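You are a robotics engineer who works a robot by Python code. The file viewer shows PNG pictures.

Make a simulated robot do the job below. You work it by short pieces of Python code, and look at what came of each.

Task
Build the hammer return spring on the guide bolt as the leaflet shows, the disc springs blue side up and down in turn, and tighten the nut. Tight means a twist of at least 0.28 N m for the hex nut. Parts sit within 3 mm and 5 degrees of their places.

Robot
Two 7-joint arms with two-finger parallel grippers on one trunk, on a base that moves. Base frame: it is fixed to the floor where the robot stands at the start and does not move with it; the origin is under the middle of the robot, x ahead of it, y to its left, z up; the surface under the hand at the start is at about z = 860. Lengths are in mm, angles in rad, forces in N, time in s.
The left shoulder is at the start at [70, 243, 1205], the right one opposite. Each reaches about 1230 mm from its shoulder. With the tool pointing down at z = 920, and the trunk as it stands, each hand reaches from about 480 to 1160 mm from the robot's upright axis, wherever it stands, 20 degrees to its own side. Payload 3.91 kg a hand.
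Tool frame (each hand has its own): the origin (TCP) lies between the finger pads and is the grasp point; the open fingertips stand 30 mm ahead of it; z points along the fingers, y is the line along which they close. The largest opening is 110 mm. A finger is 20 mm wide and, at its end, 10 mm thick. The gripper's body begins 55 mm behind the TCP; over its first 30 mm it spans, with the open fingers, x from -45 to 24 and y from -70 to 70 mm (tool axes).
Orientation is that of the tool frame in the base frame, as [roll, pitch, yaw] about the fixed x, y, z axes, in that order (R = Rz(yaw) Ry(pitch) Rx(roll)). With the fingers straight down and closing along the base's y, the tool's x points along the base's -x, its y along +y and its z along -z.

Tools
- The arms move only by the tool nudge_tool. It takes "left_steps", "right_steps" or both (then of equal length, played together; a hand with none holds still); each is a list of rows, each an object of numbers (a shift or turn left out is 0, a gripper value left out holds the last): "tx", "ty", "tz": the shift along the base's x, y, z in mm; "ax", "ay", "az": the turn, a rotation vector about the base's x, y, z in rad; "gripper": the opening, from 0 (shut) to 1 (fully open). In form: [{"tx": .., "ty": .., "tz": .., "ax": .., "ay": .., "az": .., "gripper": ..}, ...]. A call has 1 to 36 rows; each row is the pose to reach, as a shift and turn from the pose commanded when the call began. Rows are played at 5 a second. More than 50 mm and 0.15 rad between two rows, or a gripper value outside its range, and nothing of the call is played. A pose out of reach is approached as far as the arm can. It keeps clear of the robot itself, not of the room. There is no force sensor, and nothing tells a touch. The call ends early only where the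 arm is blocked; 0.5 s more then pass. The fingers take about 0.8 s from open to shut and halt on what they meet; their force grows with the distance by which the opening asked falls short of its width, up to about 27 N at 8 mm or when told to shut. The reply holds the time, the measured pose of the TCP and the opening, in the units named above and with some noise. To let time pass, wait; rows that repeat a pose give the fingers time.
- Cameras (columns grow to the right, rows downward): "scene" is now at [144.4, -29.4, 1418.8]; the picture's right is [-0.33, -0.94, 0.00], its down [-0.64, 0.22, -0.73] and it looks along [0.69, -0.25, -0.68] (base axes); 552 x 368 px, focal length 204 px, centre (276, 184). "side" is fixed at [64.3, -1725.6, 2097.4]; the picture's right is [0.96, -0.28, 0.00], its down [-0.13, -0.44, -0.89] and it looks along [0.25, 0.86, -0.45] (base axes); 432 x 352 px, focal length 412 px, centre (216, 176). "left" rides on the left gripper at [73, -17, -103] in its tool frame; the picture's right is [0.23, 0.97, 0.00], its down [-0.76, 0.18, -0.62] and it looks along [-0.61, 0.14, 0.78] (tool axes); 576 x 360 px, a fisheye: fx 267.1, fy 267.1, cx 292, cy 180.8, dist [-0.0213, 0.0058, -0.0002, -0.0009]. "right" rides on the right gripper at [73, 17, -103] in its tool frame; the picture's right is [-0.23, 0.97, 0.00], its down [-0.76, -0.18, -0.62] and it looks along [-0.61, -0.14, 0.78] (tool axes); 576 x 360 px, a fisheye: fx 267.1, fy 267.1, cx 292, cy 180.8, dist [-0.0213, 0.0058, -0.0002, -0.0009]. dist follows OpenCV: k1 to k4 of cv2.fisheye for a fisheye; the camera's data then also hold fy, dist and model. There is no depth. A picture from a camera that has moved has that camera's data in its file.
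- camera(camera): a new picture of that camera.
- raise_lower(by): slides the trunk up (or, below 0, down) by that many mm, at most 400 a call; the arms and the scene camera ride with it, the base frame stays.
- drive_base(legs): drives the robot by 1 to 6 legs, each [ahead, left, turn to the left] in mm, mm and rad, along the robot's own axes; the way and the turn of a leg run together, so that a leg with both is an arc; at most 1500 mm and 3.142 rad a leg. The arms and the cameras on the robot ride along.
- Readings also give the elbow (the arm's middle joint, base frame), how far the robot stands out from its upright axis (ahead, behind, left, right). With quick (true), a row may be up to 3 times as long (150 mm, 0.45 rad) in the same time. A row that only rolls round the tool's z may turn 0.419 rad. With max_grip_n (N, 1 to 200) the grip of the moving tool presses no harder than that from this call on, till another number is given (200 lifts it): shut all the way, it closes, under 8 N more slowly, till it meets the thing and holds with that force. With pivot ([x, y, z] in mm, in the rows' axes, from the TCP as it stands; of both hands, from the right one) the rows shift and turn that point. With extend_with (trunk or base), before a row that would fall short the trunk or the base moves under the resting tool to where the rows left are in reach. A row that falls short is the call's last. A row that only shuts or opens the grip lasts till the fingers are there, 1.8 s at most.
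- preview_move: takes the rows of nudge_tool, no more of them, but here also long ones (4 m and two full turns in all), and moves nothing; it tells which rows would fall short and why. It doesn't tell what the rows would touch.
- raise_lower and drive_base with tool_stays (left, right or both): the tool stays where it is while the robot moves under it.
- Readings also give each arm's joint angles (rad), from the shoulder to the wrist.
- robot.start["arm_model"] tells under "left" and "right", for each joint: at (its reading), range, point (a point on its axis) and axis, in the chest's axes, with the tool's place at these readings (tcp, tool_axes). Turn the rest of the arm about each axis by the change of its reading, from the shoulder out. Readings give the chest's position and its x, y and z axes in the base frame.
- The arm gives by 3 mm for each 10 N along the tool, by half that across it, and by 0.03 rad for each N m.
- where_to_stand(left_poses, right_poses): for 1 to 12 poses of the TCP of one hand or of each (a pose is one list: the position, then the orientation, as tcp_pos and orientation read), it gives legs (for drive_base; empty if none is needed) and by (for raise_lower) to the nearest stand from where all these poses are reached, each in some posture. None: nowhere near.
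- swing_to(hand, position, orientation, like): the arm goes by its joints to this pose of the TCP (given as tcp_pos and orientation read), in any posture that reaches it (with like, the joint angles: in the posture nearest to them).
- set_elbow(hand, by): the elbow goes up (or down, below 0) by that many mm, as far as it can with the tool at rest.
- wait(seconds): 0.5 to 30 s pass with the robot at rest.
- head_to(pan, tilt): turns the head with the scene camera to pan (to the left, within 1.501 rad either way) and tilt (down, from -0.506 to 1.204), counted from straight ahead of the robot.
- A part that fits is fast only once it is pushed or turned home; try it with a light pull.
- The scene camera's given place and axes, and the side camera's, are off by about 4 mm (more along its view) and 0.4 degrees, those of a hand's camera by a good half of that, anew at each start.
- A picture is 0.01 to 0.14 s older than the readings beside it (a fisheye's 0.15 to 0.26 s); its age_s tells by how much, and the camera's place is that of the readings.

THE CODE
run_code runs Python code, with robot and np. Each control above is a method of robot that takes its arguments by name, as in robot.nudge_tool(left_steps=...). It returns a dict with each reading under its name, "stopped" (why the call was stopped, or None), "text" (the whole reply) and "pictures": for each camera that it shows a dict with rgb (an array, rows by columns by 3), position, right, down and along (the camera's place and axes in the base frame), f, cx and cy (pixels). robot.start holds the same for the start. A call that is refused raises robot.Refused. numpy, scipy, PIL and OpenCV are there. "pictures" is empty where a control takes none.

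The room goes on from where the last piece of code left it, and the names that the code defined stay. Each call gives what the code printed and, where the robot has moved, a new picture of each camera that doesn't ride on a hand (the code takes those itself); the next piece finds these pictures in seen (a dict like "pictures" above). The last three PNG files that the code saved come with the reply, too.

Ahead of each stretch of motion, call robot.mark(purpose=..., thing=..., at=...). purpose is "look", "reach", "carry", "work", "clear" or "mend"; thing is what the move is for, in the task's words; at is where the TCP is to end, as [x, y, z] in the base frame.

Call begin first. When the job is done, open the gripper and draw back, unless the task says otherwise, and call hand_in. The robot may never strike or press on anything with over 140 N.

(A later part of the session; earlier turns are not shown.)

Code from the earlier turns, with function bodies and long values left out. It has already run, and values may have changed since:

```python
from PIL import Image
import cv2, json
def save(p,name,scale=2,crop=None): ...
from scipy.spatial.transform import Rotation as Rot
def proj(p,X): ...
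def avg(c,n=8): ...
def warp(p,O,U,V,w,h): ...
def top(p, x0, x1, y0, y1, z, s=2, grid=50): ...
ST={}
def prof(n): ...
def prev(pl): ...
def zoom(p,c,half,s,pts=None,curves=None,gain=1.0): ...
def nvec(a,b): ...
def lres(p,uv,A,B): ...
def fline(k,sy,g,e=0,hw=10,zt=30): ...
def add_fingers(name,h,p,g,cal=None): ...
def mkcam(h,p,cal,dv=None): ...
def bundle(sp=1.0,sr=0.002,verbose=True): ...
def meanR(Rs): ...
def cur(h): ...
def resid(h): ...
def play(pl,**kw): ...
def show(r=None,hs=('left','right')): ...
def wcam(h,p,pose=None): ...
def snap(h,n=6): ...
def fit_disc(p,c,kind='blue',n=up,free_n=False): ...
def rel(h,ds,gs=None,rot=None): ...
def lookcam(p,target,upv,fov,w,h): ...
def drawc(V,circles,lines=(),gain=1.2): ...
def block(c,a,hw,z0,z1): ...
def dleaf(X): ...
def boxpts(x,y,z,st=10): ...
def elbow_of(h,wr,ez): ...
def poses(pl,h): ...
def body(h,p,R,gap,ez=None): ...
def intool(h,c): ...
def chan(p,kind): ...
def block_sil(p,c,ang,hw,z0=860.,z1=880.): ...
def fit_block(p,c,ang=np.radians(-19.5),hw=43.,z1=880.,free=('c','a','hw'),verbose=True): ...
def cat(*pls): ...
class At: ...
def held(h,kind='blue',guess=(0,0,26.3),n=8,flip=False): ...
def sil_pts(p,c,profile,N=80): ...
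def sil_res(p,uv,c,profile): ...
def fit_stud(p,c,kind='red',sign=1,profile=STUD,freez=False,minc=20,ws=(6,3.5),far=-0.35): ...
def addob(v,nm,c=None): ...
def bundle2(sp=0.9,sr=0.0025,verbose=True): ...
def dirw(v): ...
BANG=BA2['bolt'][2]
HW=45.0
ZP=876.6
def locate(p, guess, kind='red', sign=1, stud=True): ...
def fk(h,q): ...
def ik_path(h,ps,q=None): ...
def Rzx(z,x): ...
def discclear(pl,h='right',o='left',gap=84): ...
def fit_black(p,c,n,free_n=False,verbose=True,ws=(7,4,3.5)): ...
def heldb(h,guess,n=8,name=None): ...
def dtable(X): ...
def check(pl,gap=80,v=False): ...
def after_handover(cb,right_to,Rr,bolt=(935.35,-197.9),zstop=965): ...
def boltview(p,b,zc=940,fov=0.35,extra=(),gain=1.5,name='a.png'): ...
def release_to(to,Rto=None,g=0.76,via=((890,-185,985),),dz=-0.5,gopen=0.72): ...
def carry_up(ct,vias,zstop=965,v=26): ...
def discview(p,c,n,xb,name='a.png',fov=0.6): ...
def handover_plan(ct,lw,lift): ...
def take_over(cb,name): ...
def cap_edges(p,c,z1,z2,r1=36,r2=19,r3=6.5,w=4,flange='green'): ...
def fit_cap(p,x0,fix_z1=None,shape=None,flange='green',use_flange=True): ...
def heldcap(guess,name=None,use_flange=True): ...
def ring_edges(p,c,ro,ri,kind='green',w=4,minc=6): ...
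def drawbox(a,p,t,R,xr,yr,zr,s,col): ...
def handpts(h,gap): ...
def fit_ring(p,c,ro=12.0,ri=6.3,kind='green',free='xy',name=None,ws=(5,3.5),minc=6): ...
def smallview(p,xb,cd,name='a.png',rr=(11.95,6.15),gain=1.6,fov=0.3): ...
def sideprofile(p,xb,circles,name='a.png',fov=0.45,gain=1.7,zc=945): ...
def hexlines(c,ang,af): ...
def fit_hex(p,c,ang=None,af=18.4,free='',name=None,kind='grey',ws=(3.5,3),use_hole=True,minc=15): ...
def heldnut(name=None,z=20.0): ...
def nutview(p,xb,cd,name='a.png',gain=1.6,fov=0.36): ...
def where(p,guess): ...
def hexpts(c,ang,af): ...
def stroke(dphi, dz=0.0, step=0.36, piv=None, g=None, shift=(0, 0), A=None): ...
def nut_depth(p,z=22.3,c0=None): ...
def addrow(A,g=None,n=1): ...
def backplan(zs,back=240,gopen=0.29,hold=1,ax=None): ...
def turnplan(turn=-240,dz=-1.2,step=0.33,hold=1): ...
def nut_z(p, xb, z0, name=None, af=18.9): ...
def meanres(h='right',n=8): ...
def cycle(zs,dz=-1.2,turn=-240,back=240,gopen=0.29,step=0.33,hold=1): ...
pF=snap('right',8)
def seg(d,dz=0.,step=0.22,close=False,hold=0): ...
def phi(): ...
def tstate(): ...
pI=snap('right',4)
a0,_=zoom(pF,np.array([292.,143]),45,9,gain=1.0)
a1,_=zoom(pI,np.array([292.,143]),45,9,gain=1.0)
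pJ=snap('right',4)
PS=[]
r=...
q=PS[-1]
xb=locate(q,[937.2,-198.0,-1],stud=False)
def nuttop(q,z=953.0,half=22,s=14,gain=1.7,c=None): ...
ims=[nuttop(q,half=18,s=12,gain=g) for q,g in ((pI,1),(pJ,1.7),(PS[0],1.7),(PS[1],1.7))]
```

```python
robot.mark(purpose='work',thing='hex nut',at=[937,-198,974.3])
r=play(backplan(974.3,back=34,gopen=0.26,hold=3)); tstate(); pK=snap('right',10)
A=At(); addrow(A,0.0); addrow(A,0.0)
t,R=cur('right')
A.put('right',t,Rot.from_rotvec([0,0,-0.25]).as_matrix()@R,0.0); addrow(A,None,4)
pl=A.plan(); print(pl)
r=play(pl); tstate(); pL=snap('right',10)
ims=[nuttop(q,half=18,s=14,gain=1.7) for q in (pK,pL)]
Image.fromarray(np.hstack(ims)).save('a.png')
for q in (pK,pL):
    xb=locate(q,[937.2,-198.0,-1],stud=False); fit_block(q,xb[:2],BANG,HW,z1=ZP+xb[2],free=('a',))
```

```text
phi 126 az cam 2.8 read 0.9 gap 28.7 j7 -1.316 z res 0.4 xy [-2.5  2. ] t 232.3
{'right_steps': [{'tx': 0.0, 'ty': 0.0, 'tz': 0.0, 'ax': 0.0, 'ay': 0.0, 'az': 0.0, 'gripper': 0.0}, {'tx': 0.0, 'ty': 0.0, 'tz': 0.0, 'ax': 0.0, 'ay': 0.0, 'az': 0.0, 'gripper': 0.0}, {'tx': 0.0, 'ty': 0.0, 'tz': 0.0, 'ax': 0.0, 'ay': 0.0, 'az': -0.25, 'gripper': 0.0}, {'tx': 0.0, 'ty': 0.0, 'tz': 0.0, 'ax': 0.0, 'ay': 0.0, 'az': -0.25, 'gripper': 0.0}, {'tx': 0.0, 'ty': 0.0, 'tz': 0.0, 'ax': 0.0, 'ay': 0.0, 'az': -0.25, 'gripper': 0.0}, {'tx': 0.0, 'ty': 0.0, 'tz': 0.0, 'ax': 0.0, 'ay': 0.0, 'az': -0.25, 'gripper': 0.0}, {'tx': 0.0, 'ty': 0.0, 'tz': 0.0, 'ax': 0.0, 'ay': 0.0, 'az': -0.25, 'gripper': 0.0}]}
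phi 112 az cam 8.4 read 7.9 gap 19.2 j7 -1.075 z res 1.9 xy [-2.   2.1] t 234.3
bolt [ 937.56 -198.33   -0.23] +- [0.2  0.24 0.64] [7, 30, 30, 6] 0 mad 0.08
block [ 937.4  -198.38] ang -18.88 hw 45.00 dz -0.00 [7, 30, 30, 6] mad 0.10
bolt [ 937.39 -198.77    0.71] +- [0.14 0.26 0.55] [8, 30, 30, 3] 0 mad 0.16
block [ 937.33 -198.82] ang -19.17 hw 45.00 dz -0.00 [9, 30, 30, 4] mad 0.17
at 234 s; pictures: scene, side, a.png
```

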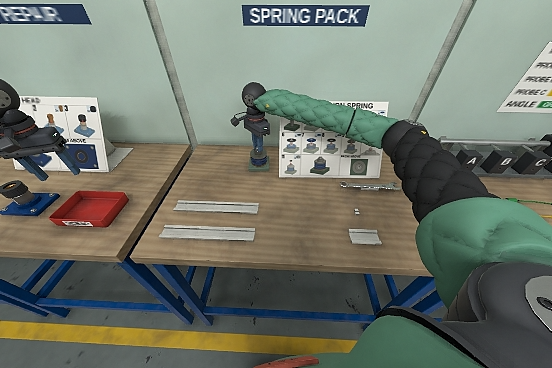

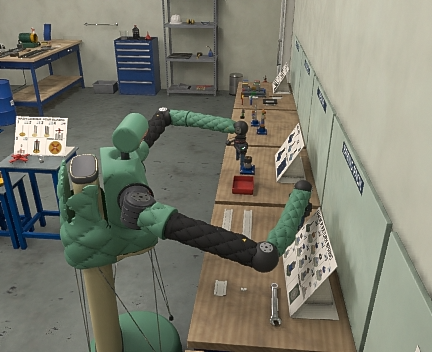

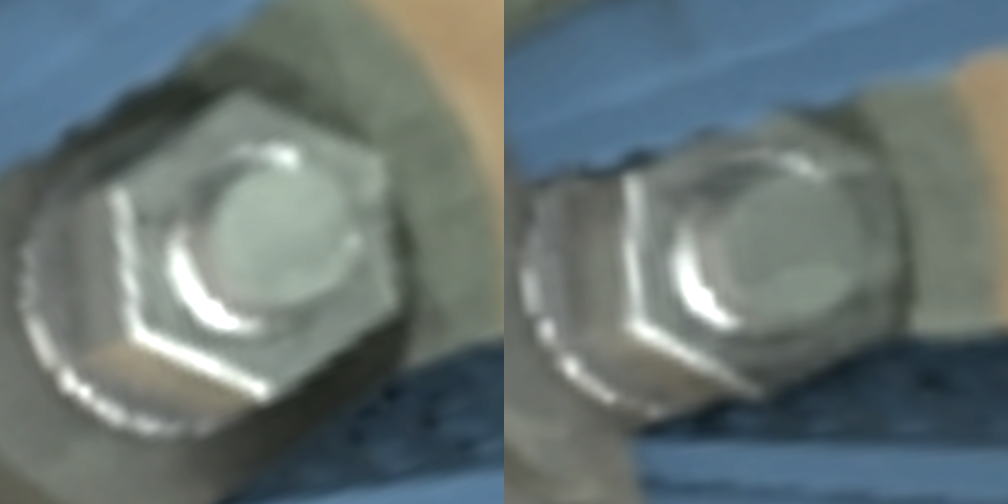

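```python
ps=avg('scene',24); pd=avg('side',24)
print(ps['position'],pd['position'])
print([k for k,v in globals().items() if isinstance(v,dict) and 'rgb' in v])
uv=proj(ps,np.array([650,-575,875.])); print(uv)
a,_=zoom(ps,uv,45,10); uv2=proj(pd,np.array([650,-575,875.])); b,_=zoom(pd,uv2,45,10)
Image.fromarray(np.hstack([a,b])).save('a.png')
Image.fromarray(top(ps,520,860,-760,-380,872,s=3)).save('b.png')
```

```text
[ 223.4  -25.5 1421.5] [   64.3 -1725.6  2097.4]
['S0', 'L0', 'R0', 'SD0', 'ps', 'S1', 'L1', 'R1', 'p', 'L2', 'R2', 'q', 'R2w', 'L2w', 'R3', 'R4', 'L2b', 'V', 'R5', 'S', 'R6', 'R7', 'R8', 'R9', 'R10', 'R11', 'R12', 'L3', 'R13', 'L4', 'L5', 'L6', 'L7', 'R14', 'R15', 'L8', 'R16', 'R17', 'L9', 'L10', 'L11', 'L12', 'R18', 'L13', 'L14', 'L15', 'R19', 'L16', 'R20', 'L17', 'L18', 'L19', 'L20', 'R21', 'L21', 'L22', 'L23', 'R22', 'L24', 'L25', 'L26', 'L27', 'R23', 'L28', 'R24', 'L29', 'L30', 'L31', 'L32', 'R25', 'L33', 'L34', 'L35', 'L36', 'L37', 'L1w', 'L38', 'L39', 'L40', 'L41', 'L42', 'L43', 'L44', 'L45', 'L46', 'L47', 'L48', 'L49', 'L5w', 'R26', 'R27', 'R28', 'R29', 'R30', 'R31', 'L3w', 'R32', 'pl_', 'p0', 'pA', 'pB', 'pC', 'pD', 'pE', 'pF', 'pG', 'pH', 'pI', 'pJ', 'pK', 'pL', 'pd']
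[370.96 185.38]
at 234 s; pictures: a.png, b.png
```

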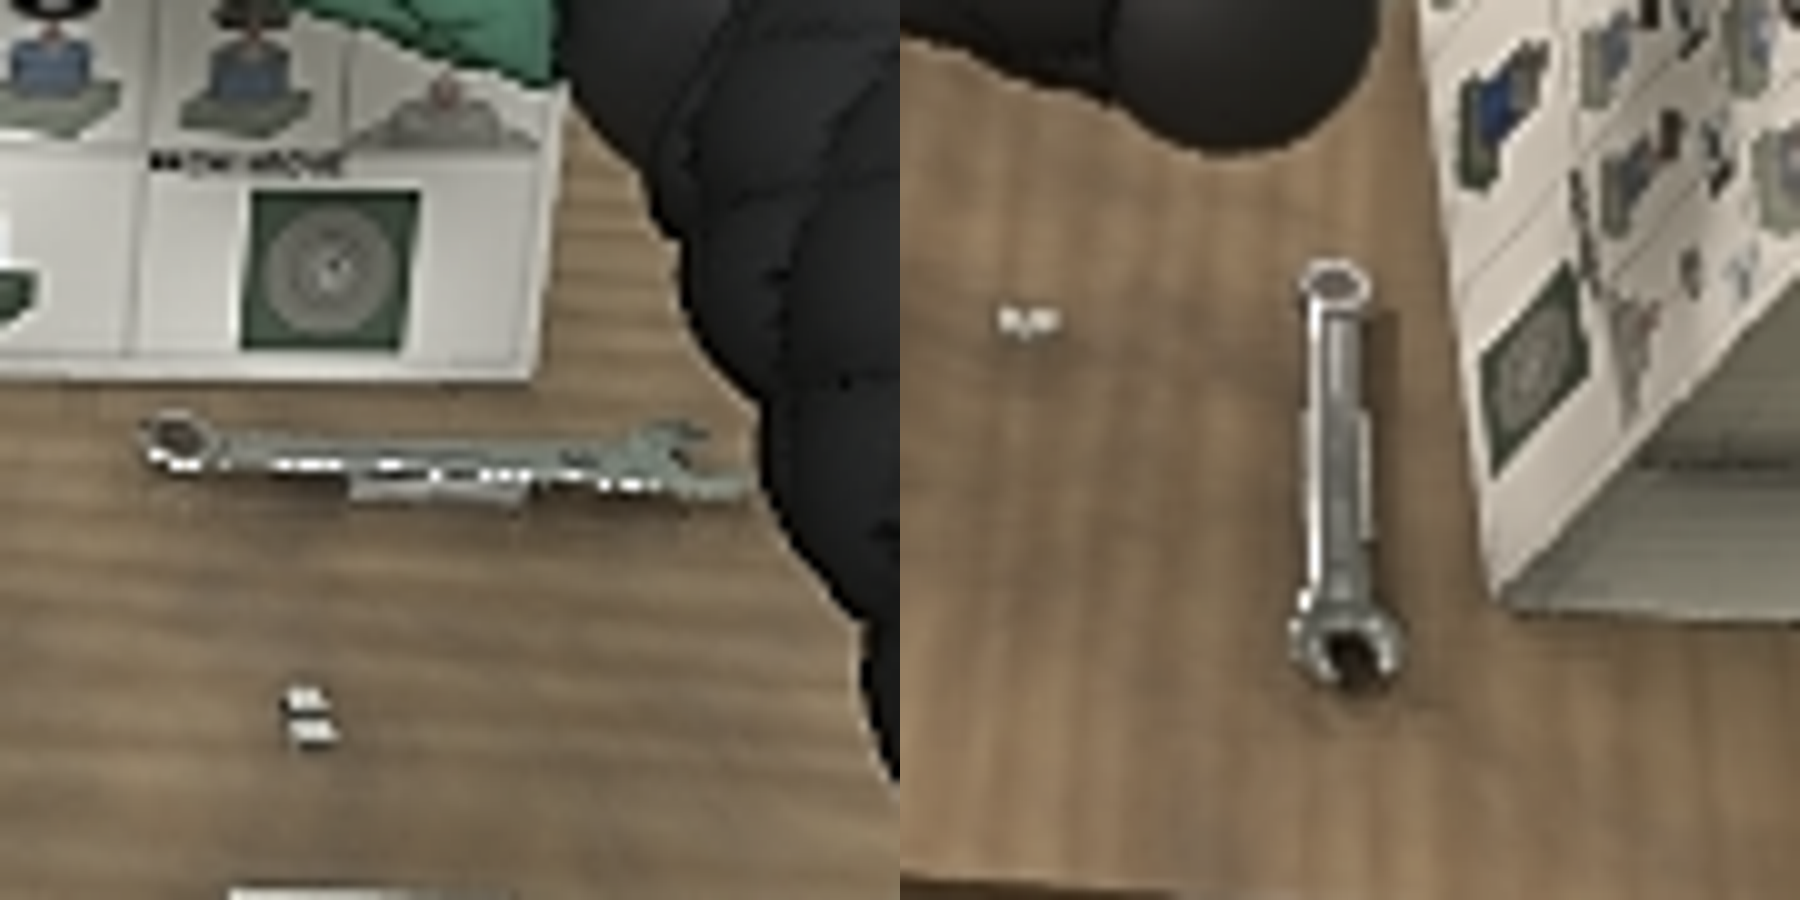

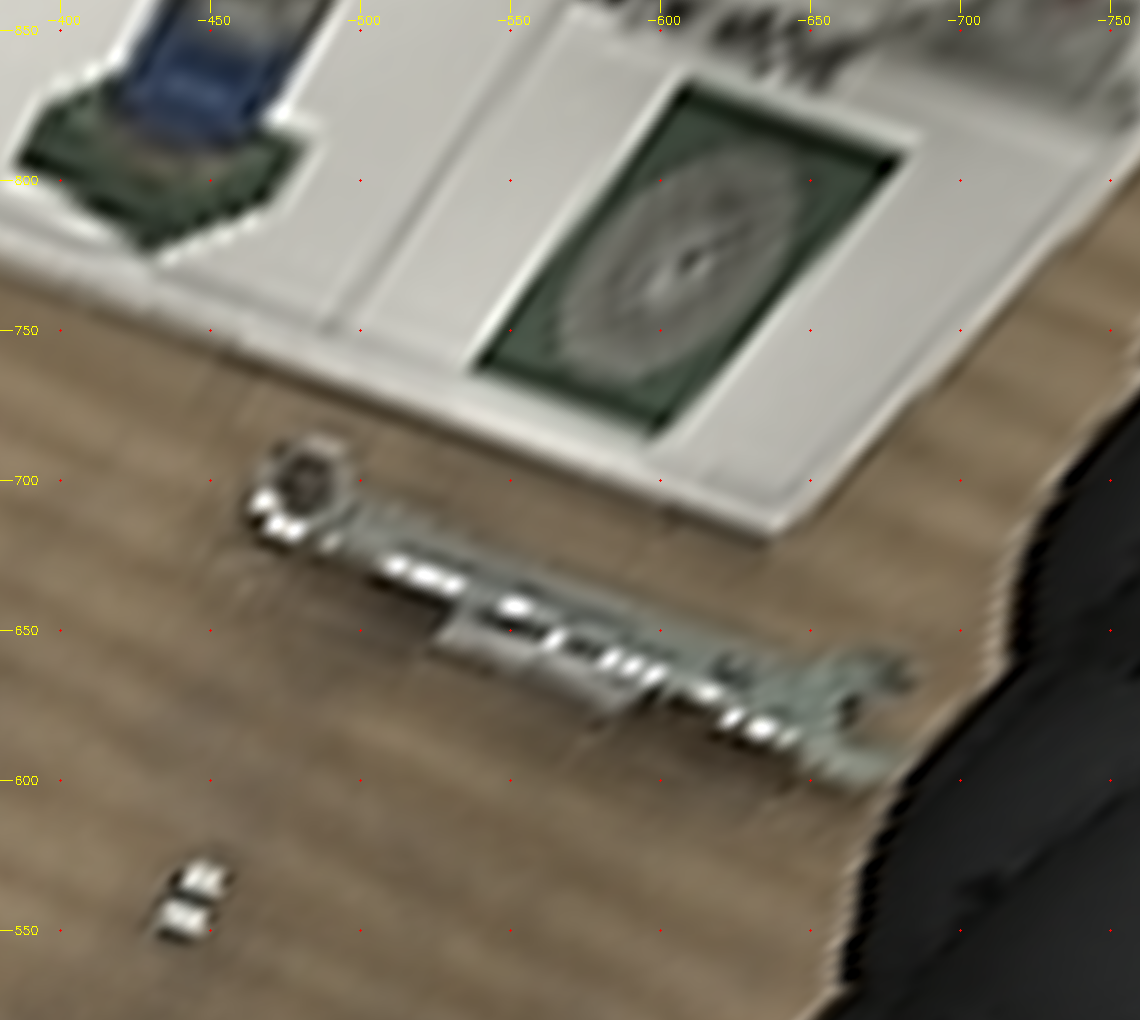

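```python
W0=np.array([655,-570,878.]); cands=[]
for k,v in list(globals().items()):
    if isinstance(v,dict) and 'rgb' in v and v['rgb'].shape[:2]==(360,576) and k not in('p','q'):
        P3=np.array([[693,-482,880.],W0,[618,-668,880.]]); uv=proj(v,P3); d=np.linalg.norm(v['position']-W0)
        al=((P3-v['position'])@v['along'])
        if (uv[:,0]>0).all() and (uv[:,0]<576).all() and (uv[:,1]>0).all() and (uv[:,1]<360).all() and (al>0).all() and d<520: cands.append((d,k,uv[1].round(),v['position'].round(),'raw' in v))
for c in sorted(cands,key=lambda c:c[0]): print(c)
```

```text
(np.float64(219.36054393485765), 'R20', array([164., 255.]), array([ 535., -437., 1005.]), True)
(np.float64(219.36054393485767), 'R19', array([164., 255.]), array([ 535., -437., 1005.]), True)
(np.float64(224.74368150085536), 'R25', array([533., 116.]), array([ 499., -476., 1010.]), True)
(np.float64(228.88796324133196), 'R21', array([171., 238.]), array([ 537., -437., 1023.]), True)
(np.float64(246.5132552889867), 'R18', array([178., 216.]), array([ 539., -437., 1050.]), True)
(np.float64(281.3060467145956), 'R13', array([ 50., 136.]), array([ 636., -338., 1036.]), True)
(np.float64(281.75069960134874), 'R14', array([ 51., 136.]), array([ 636., -337., 1036.]), True)
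(np.float64(349.2219443861915), 'R4', array([ 51., 243.]), array([ 539., -262.,  995.]), True)
(np.float64(351.3959839510481), 'R3', array([ 53., 240.]), array([ 539., -262., 1001.]), True)
(np.float64(377.49429134756457), 'R2', array([ 81., 196.]), array([ 540., -265., 1069.]), False)
(np.float64(378.9264648197883), 'R2w', array([ 81., 198.]), array([ 540., -265., 1071.]), False)
(np.float64(421.32126696856864), 'R0', array([136.,  33.]), array([ 691., -350., 1235.]), False)
at 234 s; pictures: none, as the robot has not moved
```

```python
ims=[]
for k in ['R19','R18','R25','R13']:
    v=globals()[k]; V_=lookcam(v,W0,[0,0,1],1.15,1500,420); ims.append(np.clip(V_['rgb']*1.3,0,255).astype(np.uint8))
Image.fromarray(np.vstack(ims)).save('a.png')
```

```text
at 234 s; pictures: a.png
```

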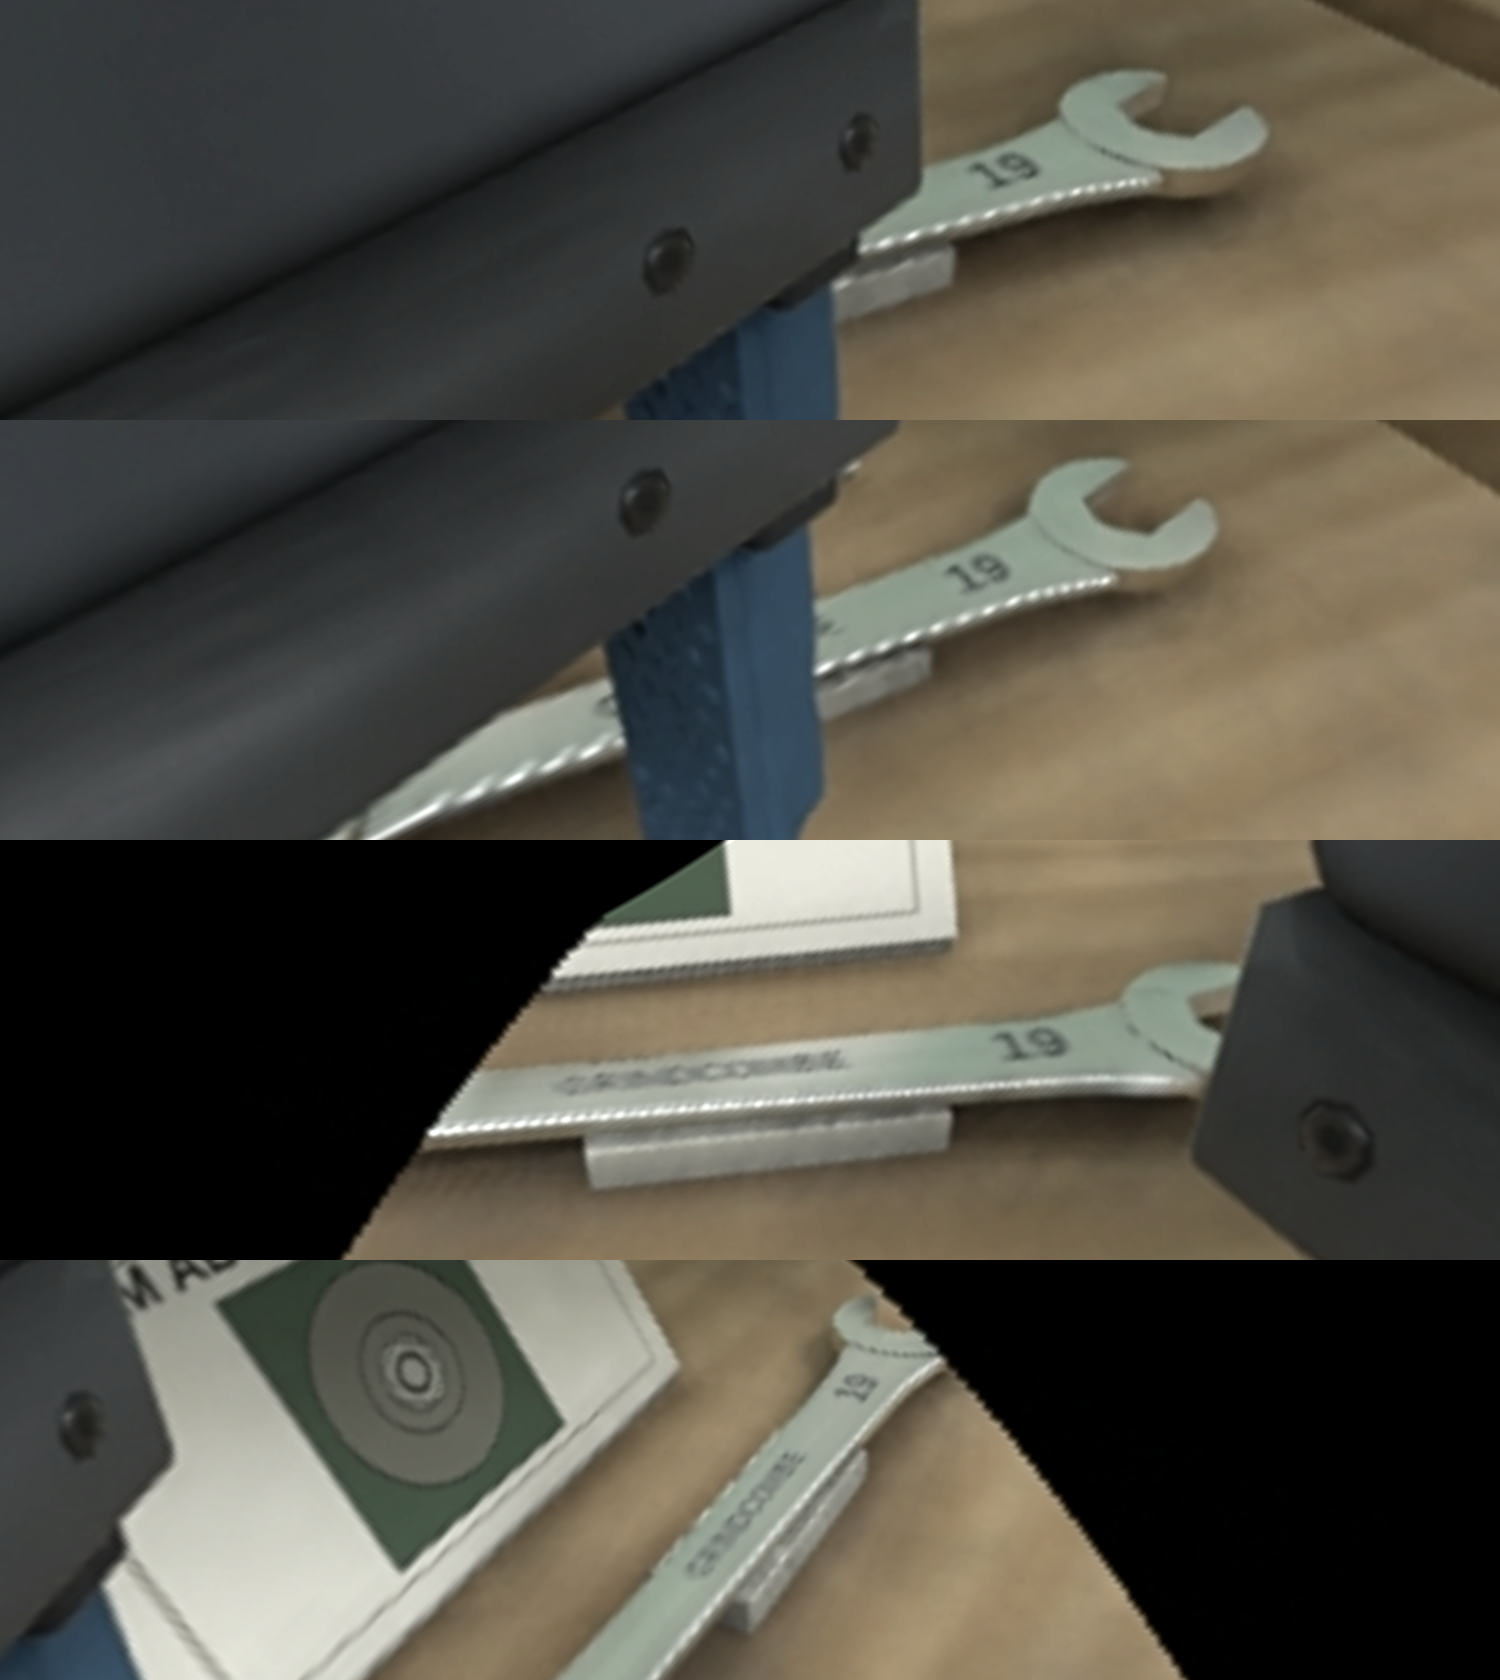

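```python
WA=np.radians(-112.0); wu=np.array([np.cos(WA),np.sin(WA),0]); wv=np.array([-np.sin(WA),np.cos(WA),0])
def wview(v,z,c=(655,-570),u0=-125,u1=135,v0=-35,v1=35,s=6,gain=1.3,wu=wu,wv=wv):
    # right = along the spanner toward the open end; up = wv
    o=np.r_[c,z]+wu*u0+wv*v1
    im=np.clip(warp(v,o,wu/s,-wv/s,int((u1-u0)*s),int((v1-v0)*s))*gain,0,255).astype(np.uint8).copy()
    for u in np.arange(np.ceil(u0/10)*10,u1,10):
        for w in np.arange(np.ceil(v0/10)*10,v1,10): cv2.circle(im,(int((u-u0)*s),int((v1-w)*s)),1,(255,0,0) if w else (255,255,0),-1)
        if u%20==0: cv2.putText(im,str(int(u)),(int((u-u0)*s)-10,12),0,0.4,(255,255,0),1)
    return im
Image.fromarray(np.vstack([wview(globals()[k],876) for k in ['R18','R25','R13','R0']])).save('a.png')
```

```text
at 234 s; pictures: a.png
```

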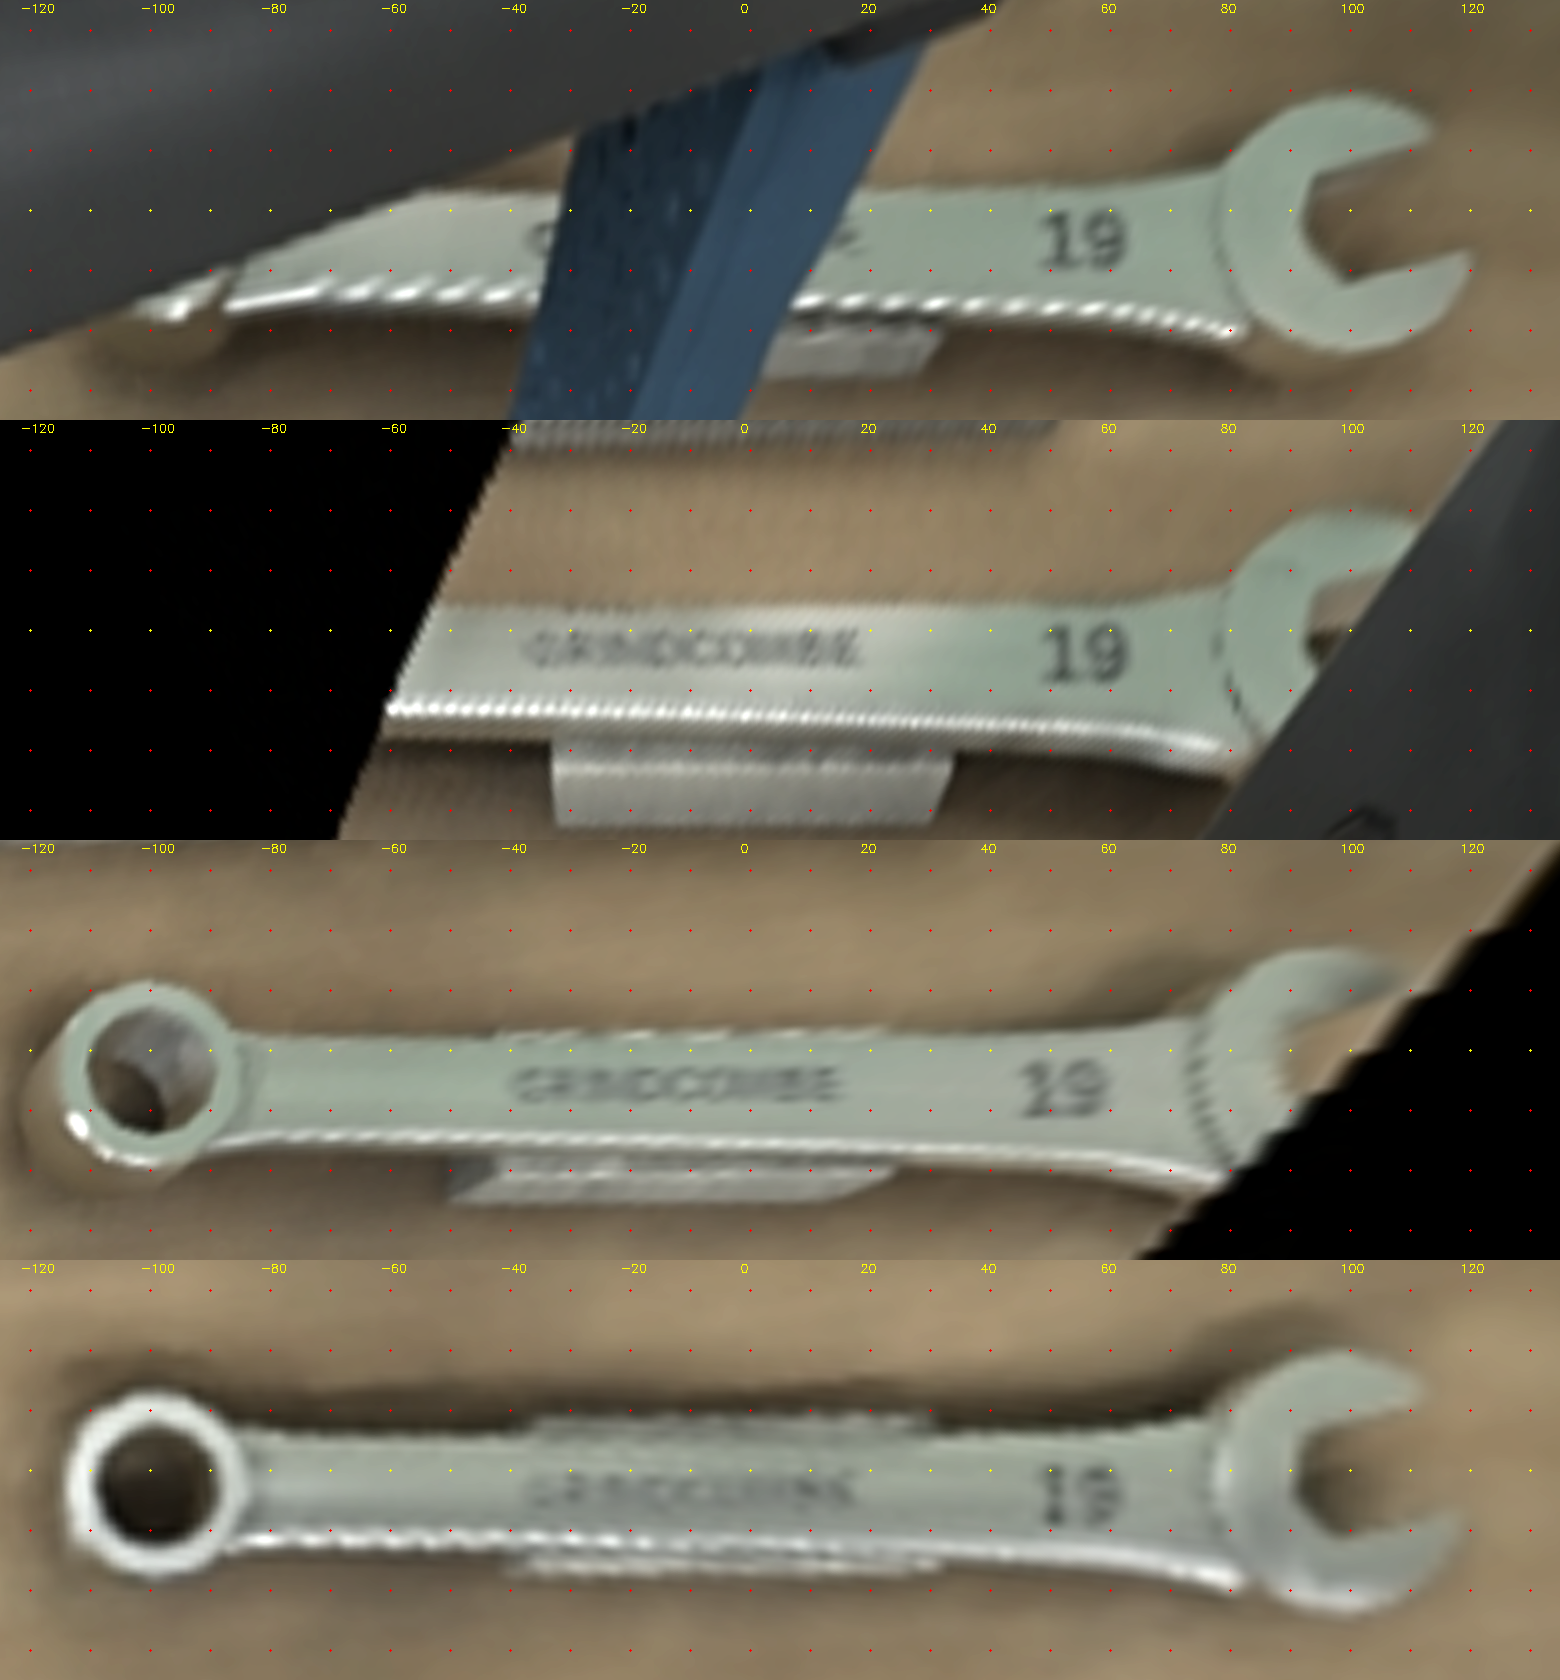

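```python
from scipy.interpolate import CubicSpline, PchipInterpolator
def flow(pts,phis,n,g=None,A=None,us=None):
    # right hand pointing down: smooth path through pts (list of xyz) with roll phis (deg, continuous, relative to now), n rows
    A=A or At(); t,R=A.pose['right']; base=A.rows['right'][-1]['az'] if A.rows['right'] else 0.
    P=np.vstack([t,np.array(pts,float)]); a=np.radians(np.r_[0,phis])
    d=np.maximum(np.linalg.norm(np.diff(P,axis=0),axis=1)/40,np.abs(np.diff(a))/0.14); s=np.r_[0,np.cumsum(d)]; s/=s[-1]
    if us is not None: s=np.r_[0,us]
    fp=PchipInterpolator(s,P); fa=PchipInterpolator(s,a)
    U=prof(n); gs=None if g is None else (np.full(n,g) if np.isscalar(g) else np.interp(U,[0,1],g))
    for i,u in enumerate(U):
        A.put('right',fp(u),Rot.from_rotvec([0,0,float(fa(u))]).as_matrix()@R,None if gs is None else float(gs[i])); A.rows['right'][-1].update(ax=0.,ay=0.,az=float(base+fa(u)))
    return A
def steps(pl):
    X=np.array([[0,0,0,0]]+[[x['tx'],x['ty'],x['tz'],x['az']] for x in pl['right_steps']]); D=np.diff(X,axis=0)
    print(len(D),'rows, max step %.1f mm %.3f rad'%(np.linalg.norm(D[:,:3],axis=1).max(),np.abs(D[:,3]).max()))
GP=np.array([635.5,-610.1]); PHG=-112.4
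tot=PHG-phi(); print(tot)
A=At(); addrow(A,0.33)
flow([[936,-198,1000],[860,-200,1022],[725,-345,1015],[625,-540,980],[GP[0],GP[1],945]],tot*np.array([0.08,0.25,0.55,0.83,1.0]),32,0.33,A); addrow(A,None,2)
pl=A.plan(); steps(pl); prev(pl); o=check(pl,36); print(o[:,5].round()); 
print([ (np.array([x['tx'],x['ty'],x['tz']]).round(1).tolist()) for x in pl['right_steps'][:10]])
```

```text
-224.07605512172944
35 rows, max step 31.6 mm 0.136 rad
35 rows: every row is in reach
clear L leaf hand/arm 634/679 wall 411 table hand/arm 190/362 | R leaf 29/50 wall 103 table 55/193 | between 356
   right end q [ 1.04  1.63 -1.19  2.05 -1.61  1.43  2.4 ] elbow [ 159. -781. 1219.] j7 range -1.07 2.4 j4 max 2.2
[ 31.  30.  29.  31.  36.  36.  35.  42.  45.  49.  52.  54.  59.  68.  77.  80.  84.  88.  94. 101. 109. 114. 114. 111. 107. 101.  92.  84.  75.  66.  60.
  55.  52.  52.  52.]
[[0.0, 0.0, 0.0], [-0.0, 0.0, 3.3], [-0.1, 0.1, 9.8], [-0.5, 0.1, 18.7], [-1.5, 0.1, 27.1], [-9.7, -0.0, 33.7], [-25.6, -0.4, 39.6], [-45.3, -0.8, 44.2], [-65.3, -1.4, 47.1], [-82.1, -2.5, 47.7]]
at 234 s; pictures: scene, side
```

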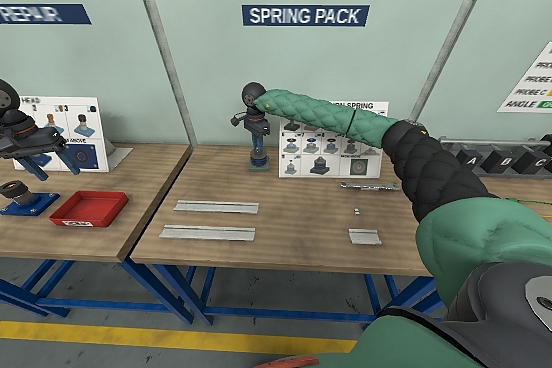

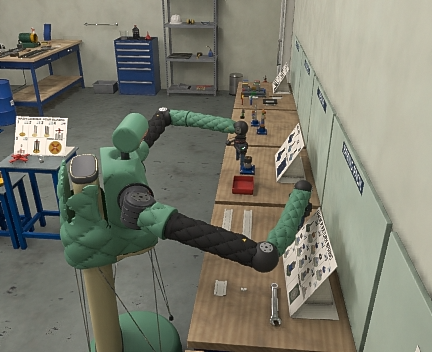

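```python
robot.mark(purpose='reach',thing='spanner',at=[635.5,-610,894])
r=play(pl); show(r,['right'])
W1=snap('right',12); save(W1,'a.png',2)
Image.fromarray(wview(W1,874.5,u0=-60,u1=135,s=8)).save('b.png')
```

```text
right cmd [ 635.5 -610.1  945. ] z [0.0, 0.0, -1.0] phi 247.6 gap 36.5 q [1.007, 1.621, -1.154, 2.047, -1.609, 1.422, 2.391] elb [163.0, -783.9, 1211.6]
   meas-cmd cam [-1.4  1.1  1.2  7.5  4.2  5. ] read [-0.9  1.9  0.2  8.8  5.7  7.8]
t 242.3 chest [87.1, -1.1, 1203.4]
at 242 s; pictures: scene, side, a.png, b.png
```

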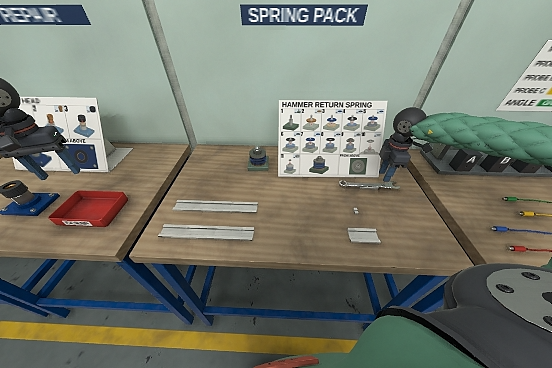

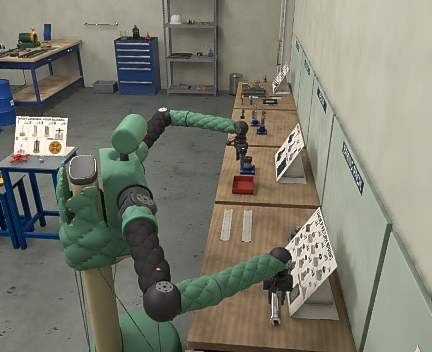

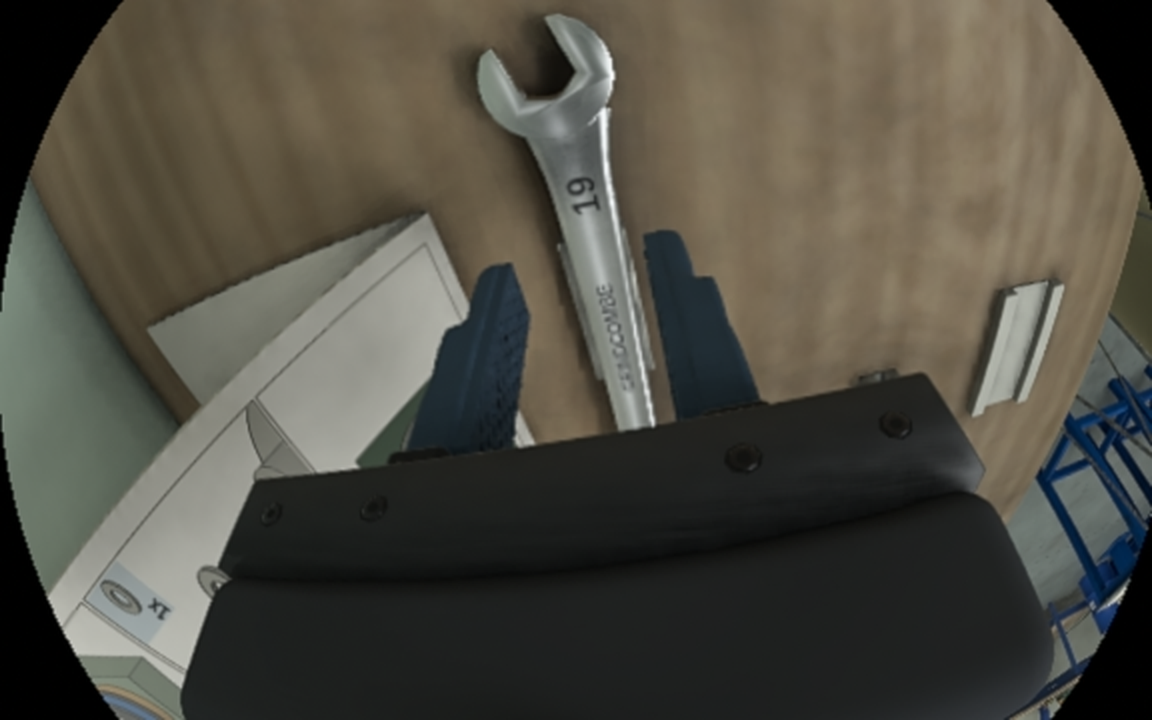

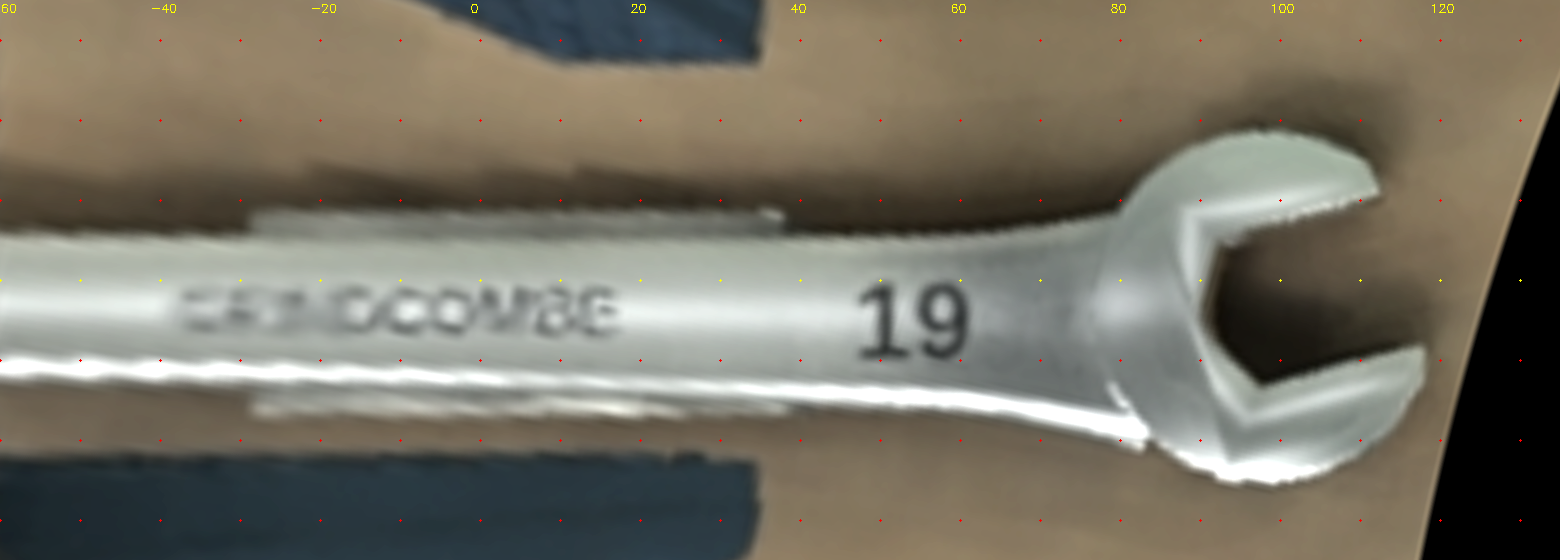

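```python
GP=(np.array([655,-570,0])+49.0*wu-4.8*wv)[:2]; print(GP)
A=flow([[GP[0],GP[1],925],[GP[0],GP[1],894.5]],[-0.5,-0.5],6,0.31); addrow(A,None,2)
pl=A.plan(); steps(pl); check(pl,36)
r=play(pl); show(r,['right'])
W2=snap('right',12); save(W2,'a.png',2)
Image.fromarray(np.vstack([wview(W2,874.5,u0=-30,u1=135,s=9),wview(W2,869.5,u0=-30,u1=135,s=9)])).save('b.png')
```

```text
[ 632.19 -613.63]
8 rows, max step 13.6 mm 0.005 rad
clear L leaf hand/arm 634/679 wall 411 table hand/arm 190/362 | R leaf 31/117 wall 254 table 5/180 | between 356
   right end q [ 0.96  1.61 -1.21  2.03 -1.66  1.35  2.41] elbow [ 164. -784. 1207.] j7 range 2.4 2.41 j4 max 2.05
right cmd [ 632.19 -613.63  894.5 ] z [0.0, 0.0, -1.0] phi 247.1 gap 34.3 q [0.949, 1.611, -1.194, 2.033, -1.658, 1.335, 2.409] elb [169.6, -784.3, 1206.9]
   meas-cmd cam [-0.3 -0.3  2.3  4.   1.3 -1.7] read [-2.5  1.1  1.4  5.6  0.4 -2.5]
t 244.0 chest [87.1, -1.1, 1203.4]
at 244 s; pictures: scene, side, a.png, b.png
```

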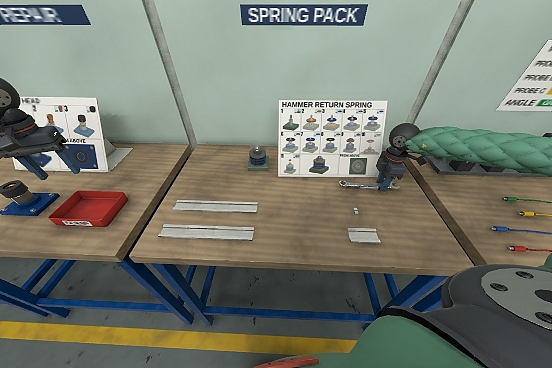

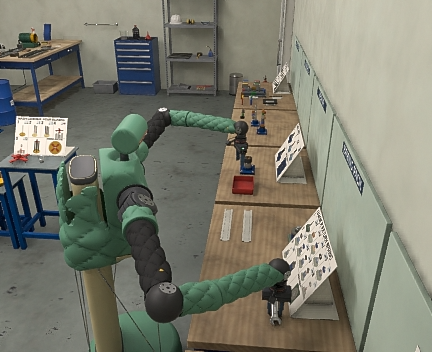

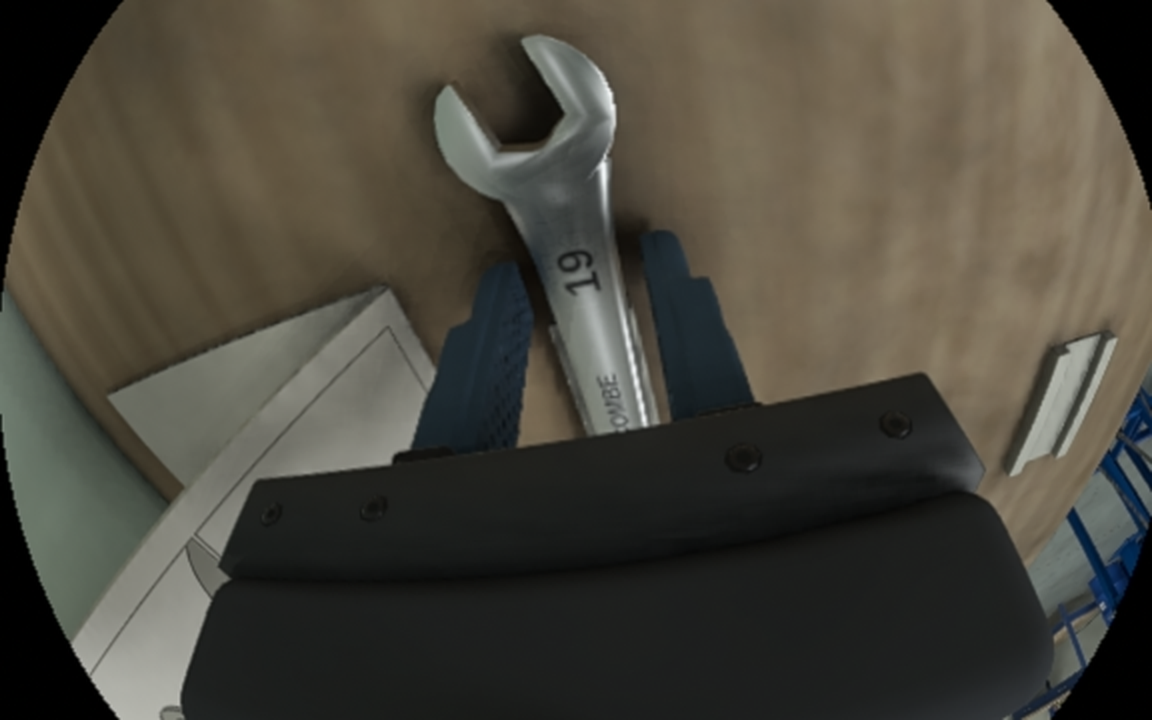

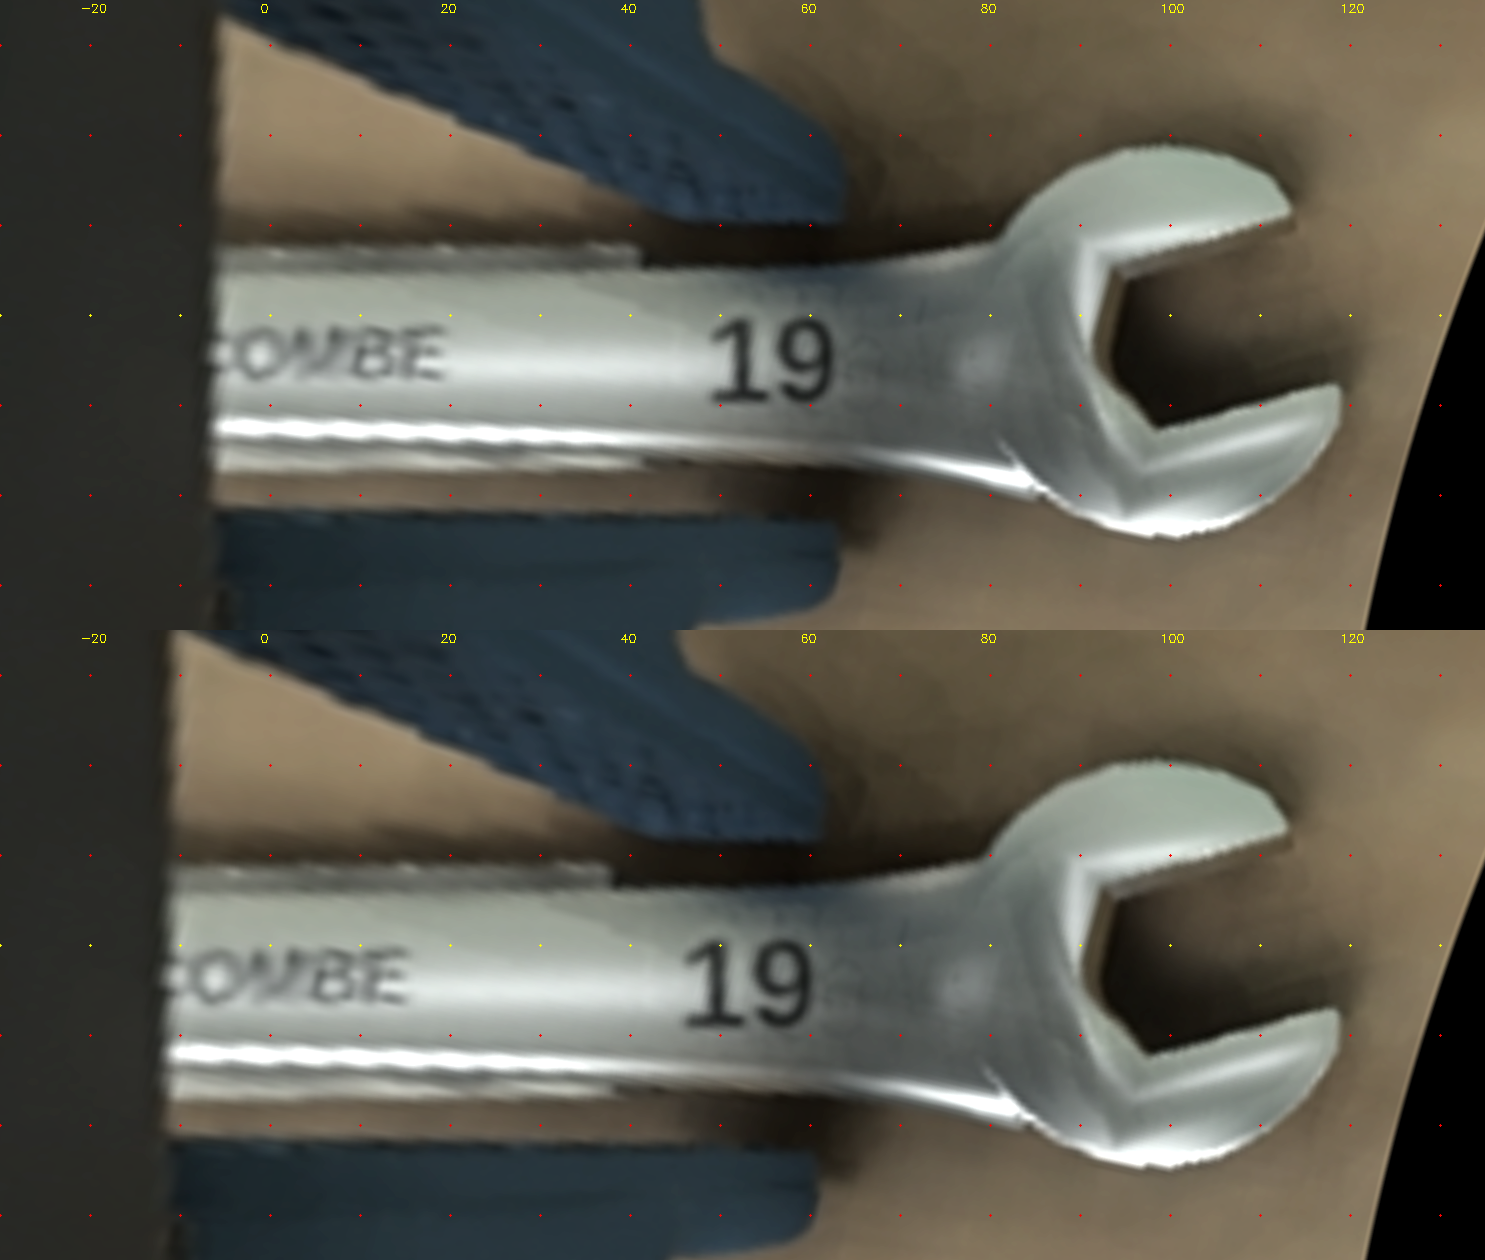

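```python
PICK=cur('right')
A=At(); addrow(A,0.0); addrow(A,0.0)
r=play(A.plan()); show(r,['right']); W3=snap('right',8)
if 18.5<ST['right_finger_gap']<23.5:
    robot.mark(purpose='carry',thing='spanner',at=[862,-180,972])
    A=flow([[GP[0],GP[1],914.5]],[0],4,0.0); addrow(A,None,2)
    r=play(A.plan()); show(r,['right'])
W4=snap('right',12)
Image.fromarray(np.vstack([W3['rgb'],W4['rgb']])).resize((1152,1440),Image.LANCZOS).save('a.png')
ps=avg('scene',8); a,_=zoom(ps,proj(ps,np.array([650,-575,885.])),45,10); Image.fromarray(a).save('b.png')
```

```text
right cmd [ 632.19 -613.63  894.5 ] z [0.0, 0.0, -1.0] phi 247.1 gap 21.4 q [0.949, 1.611, -1.194, 2.032, -1.656, 1.337, 2.407] elb [169.5, -785.1, 1209.2]
   meas-cmd cam [ 0.1  0.2  2.3  5.5  2.2 -1.5] read [-2.1  1.6  1.5  8.2  1.5 -2.5]
t 245.0 chest [87.1, -1.1, 1203.4]
right cmd [ 632.19 -613.63  914.5 ] z [0.0, 0.0, -1.0] phi 247.1 gap 21.4 q [0.963, 1.62, -1.171, 2.04, -1.637, 1.367, 2.405] elb [163.5, -783.1, 1213.6]
   meas-cmd cam [-0.4  1.4  1.6  7.4  4.  -3.5] read [-1.4  1.7  2.   8.2  1.5 -2.5]
t 246.5 chest [87.2, -1.1, 1203.4]
at 247 s; pictures: scene, side, a.png, b.png
```

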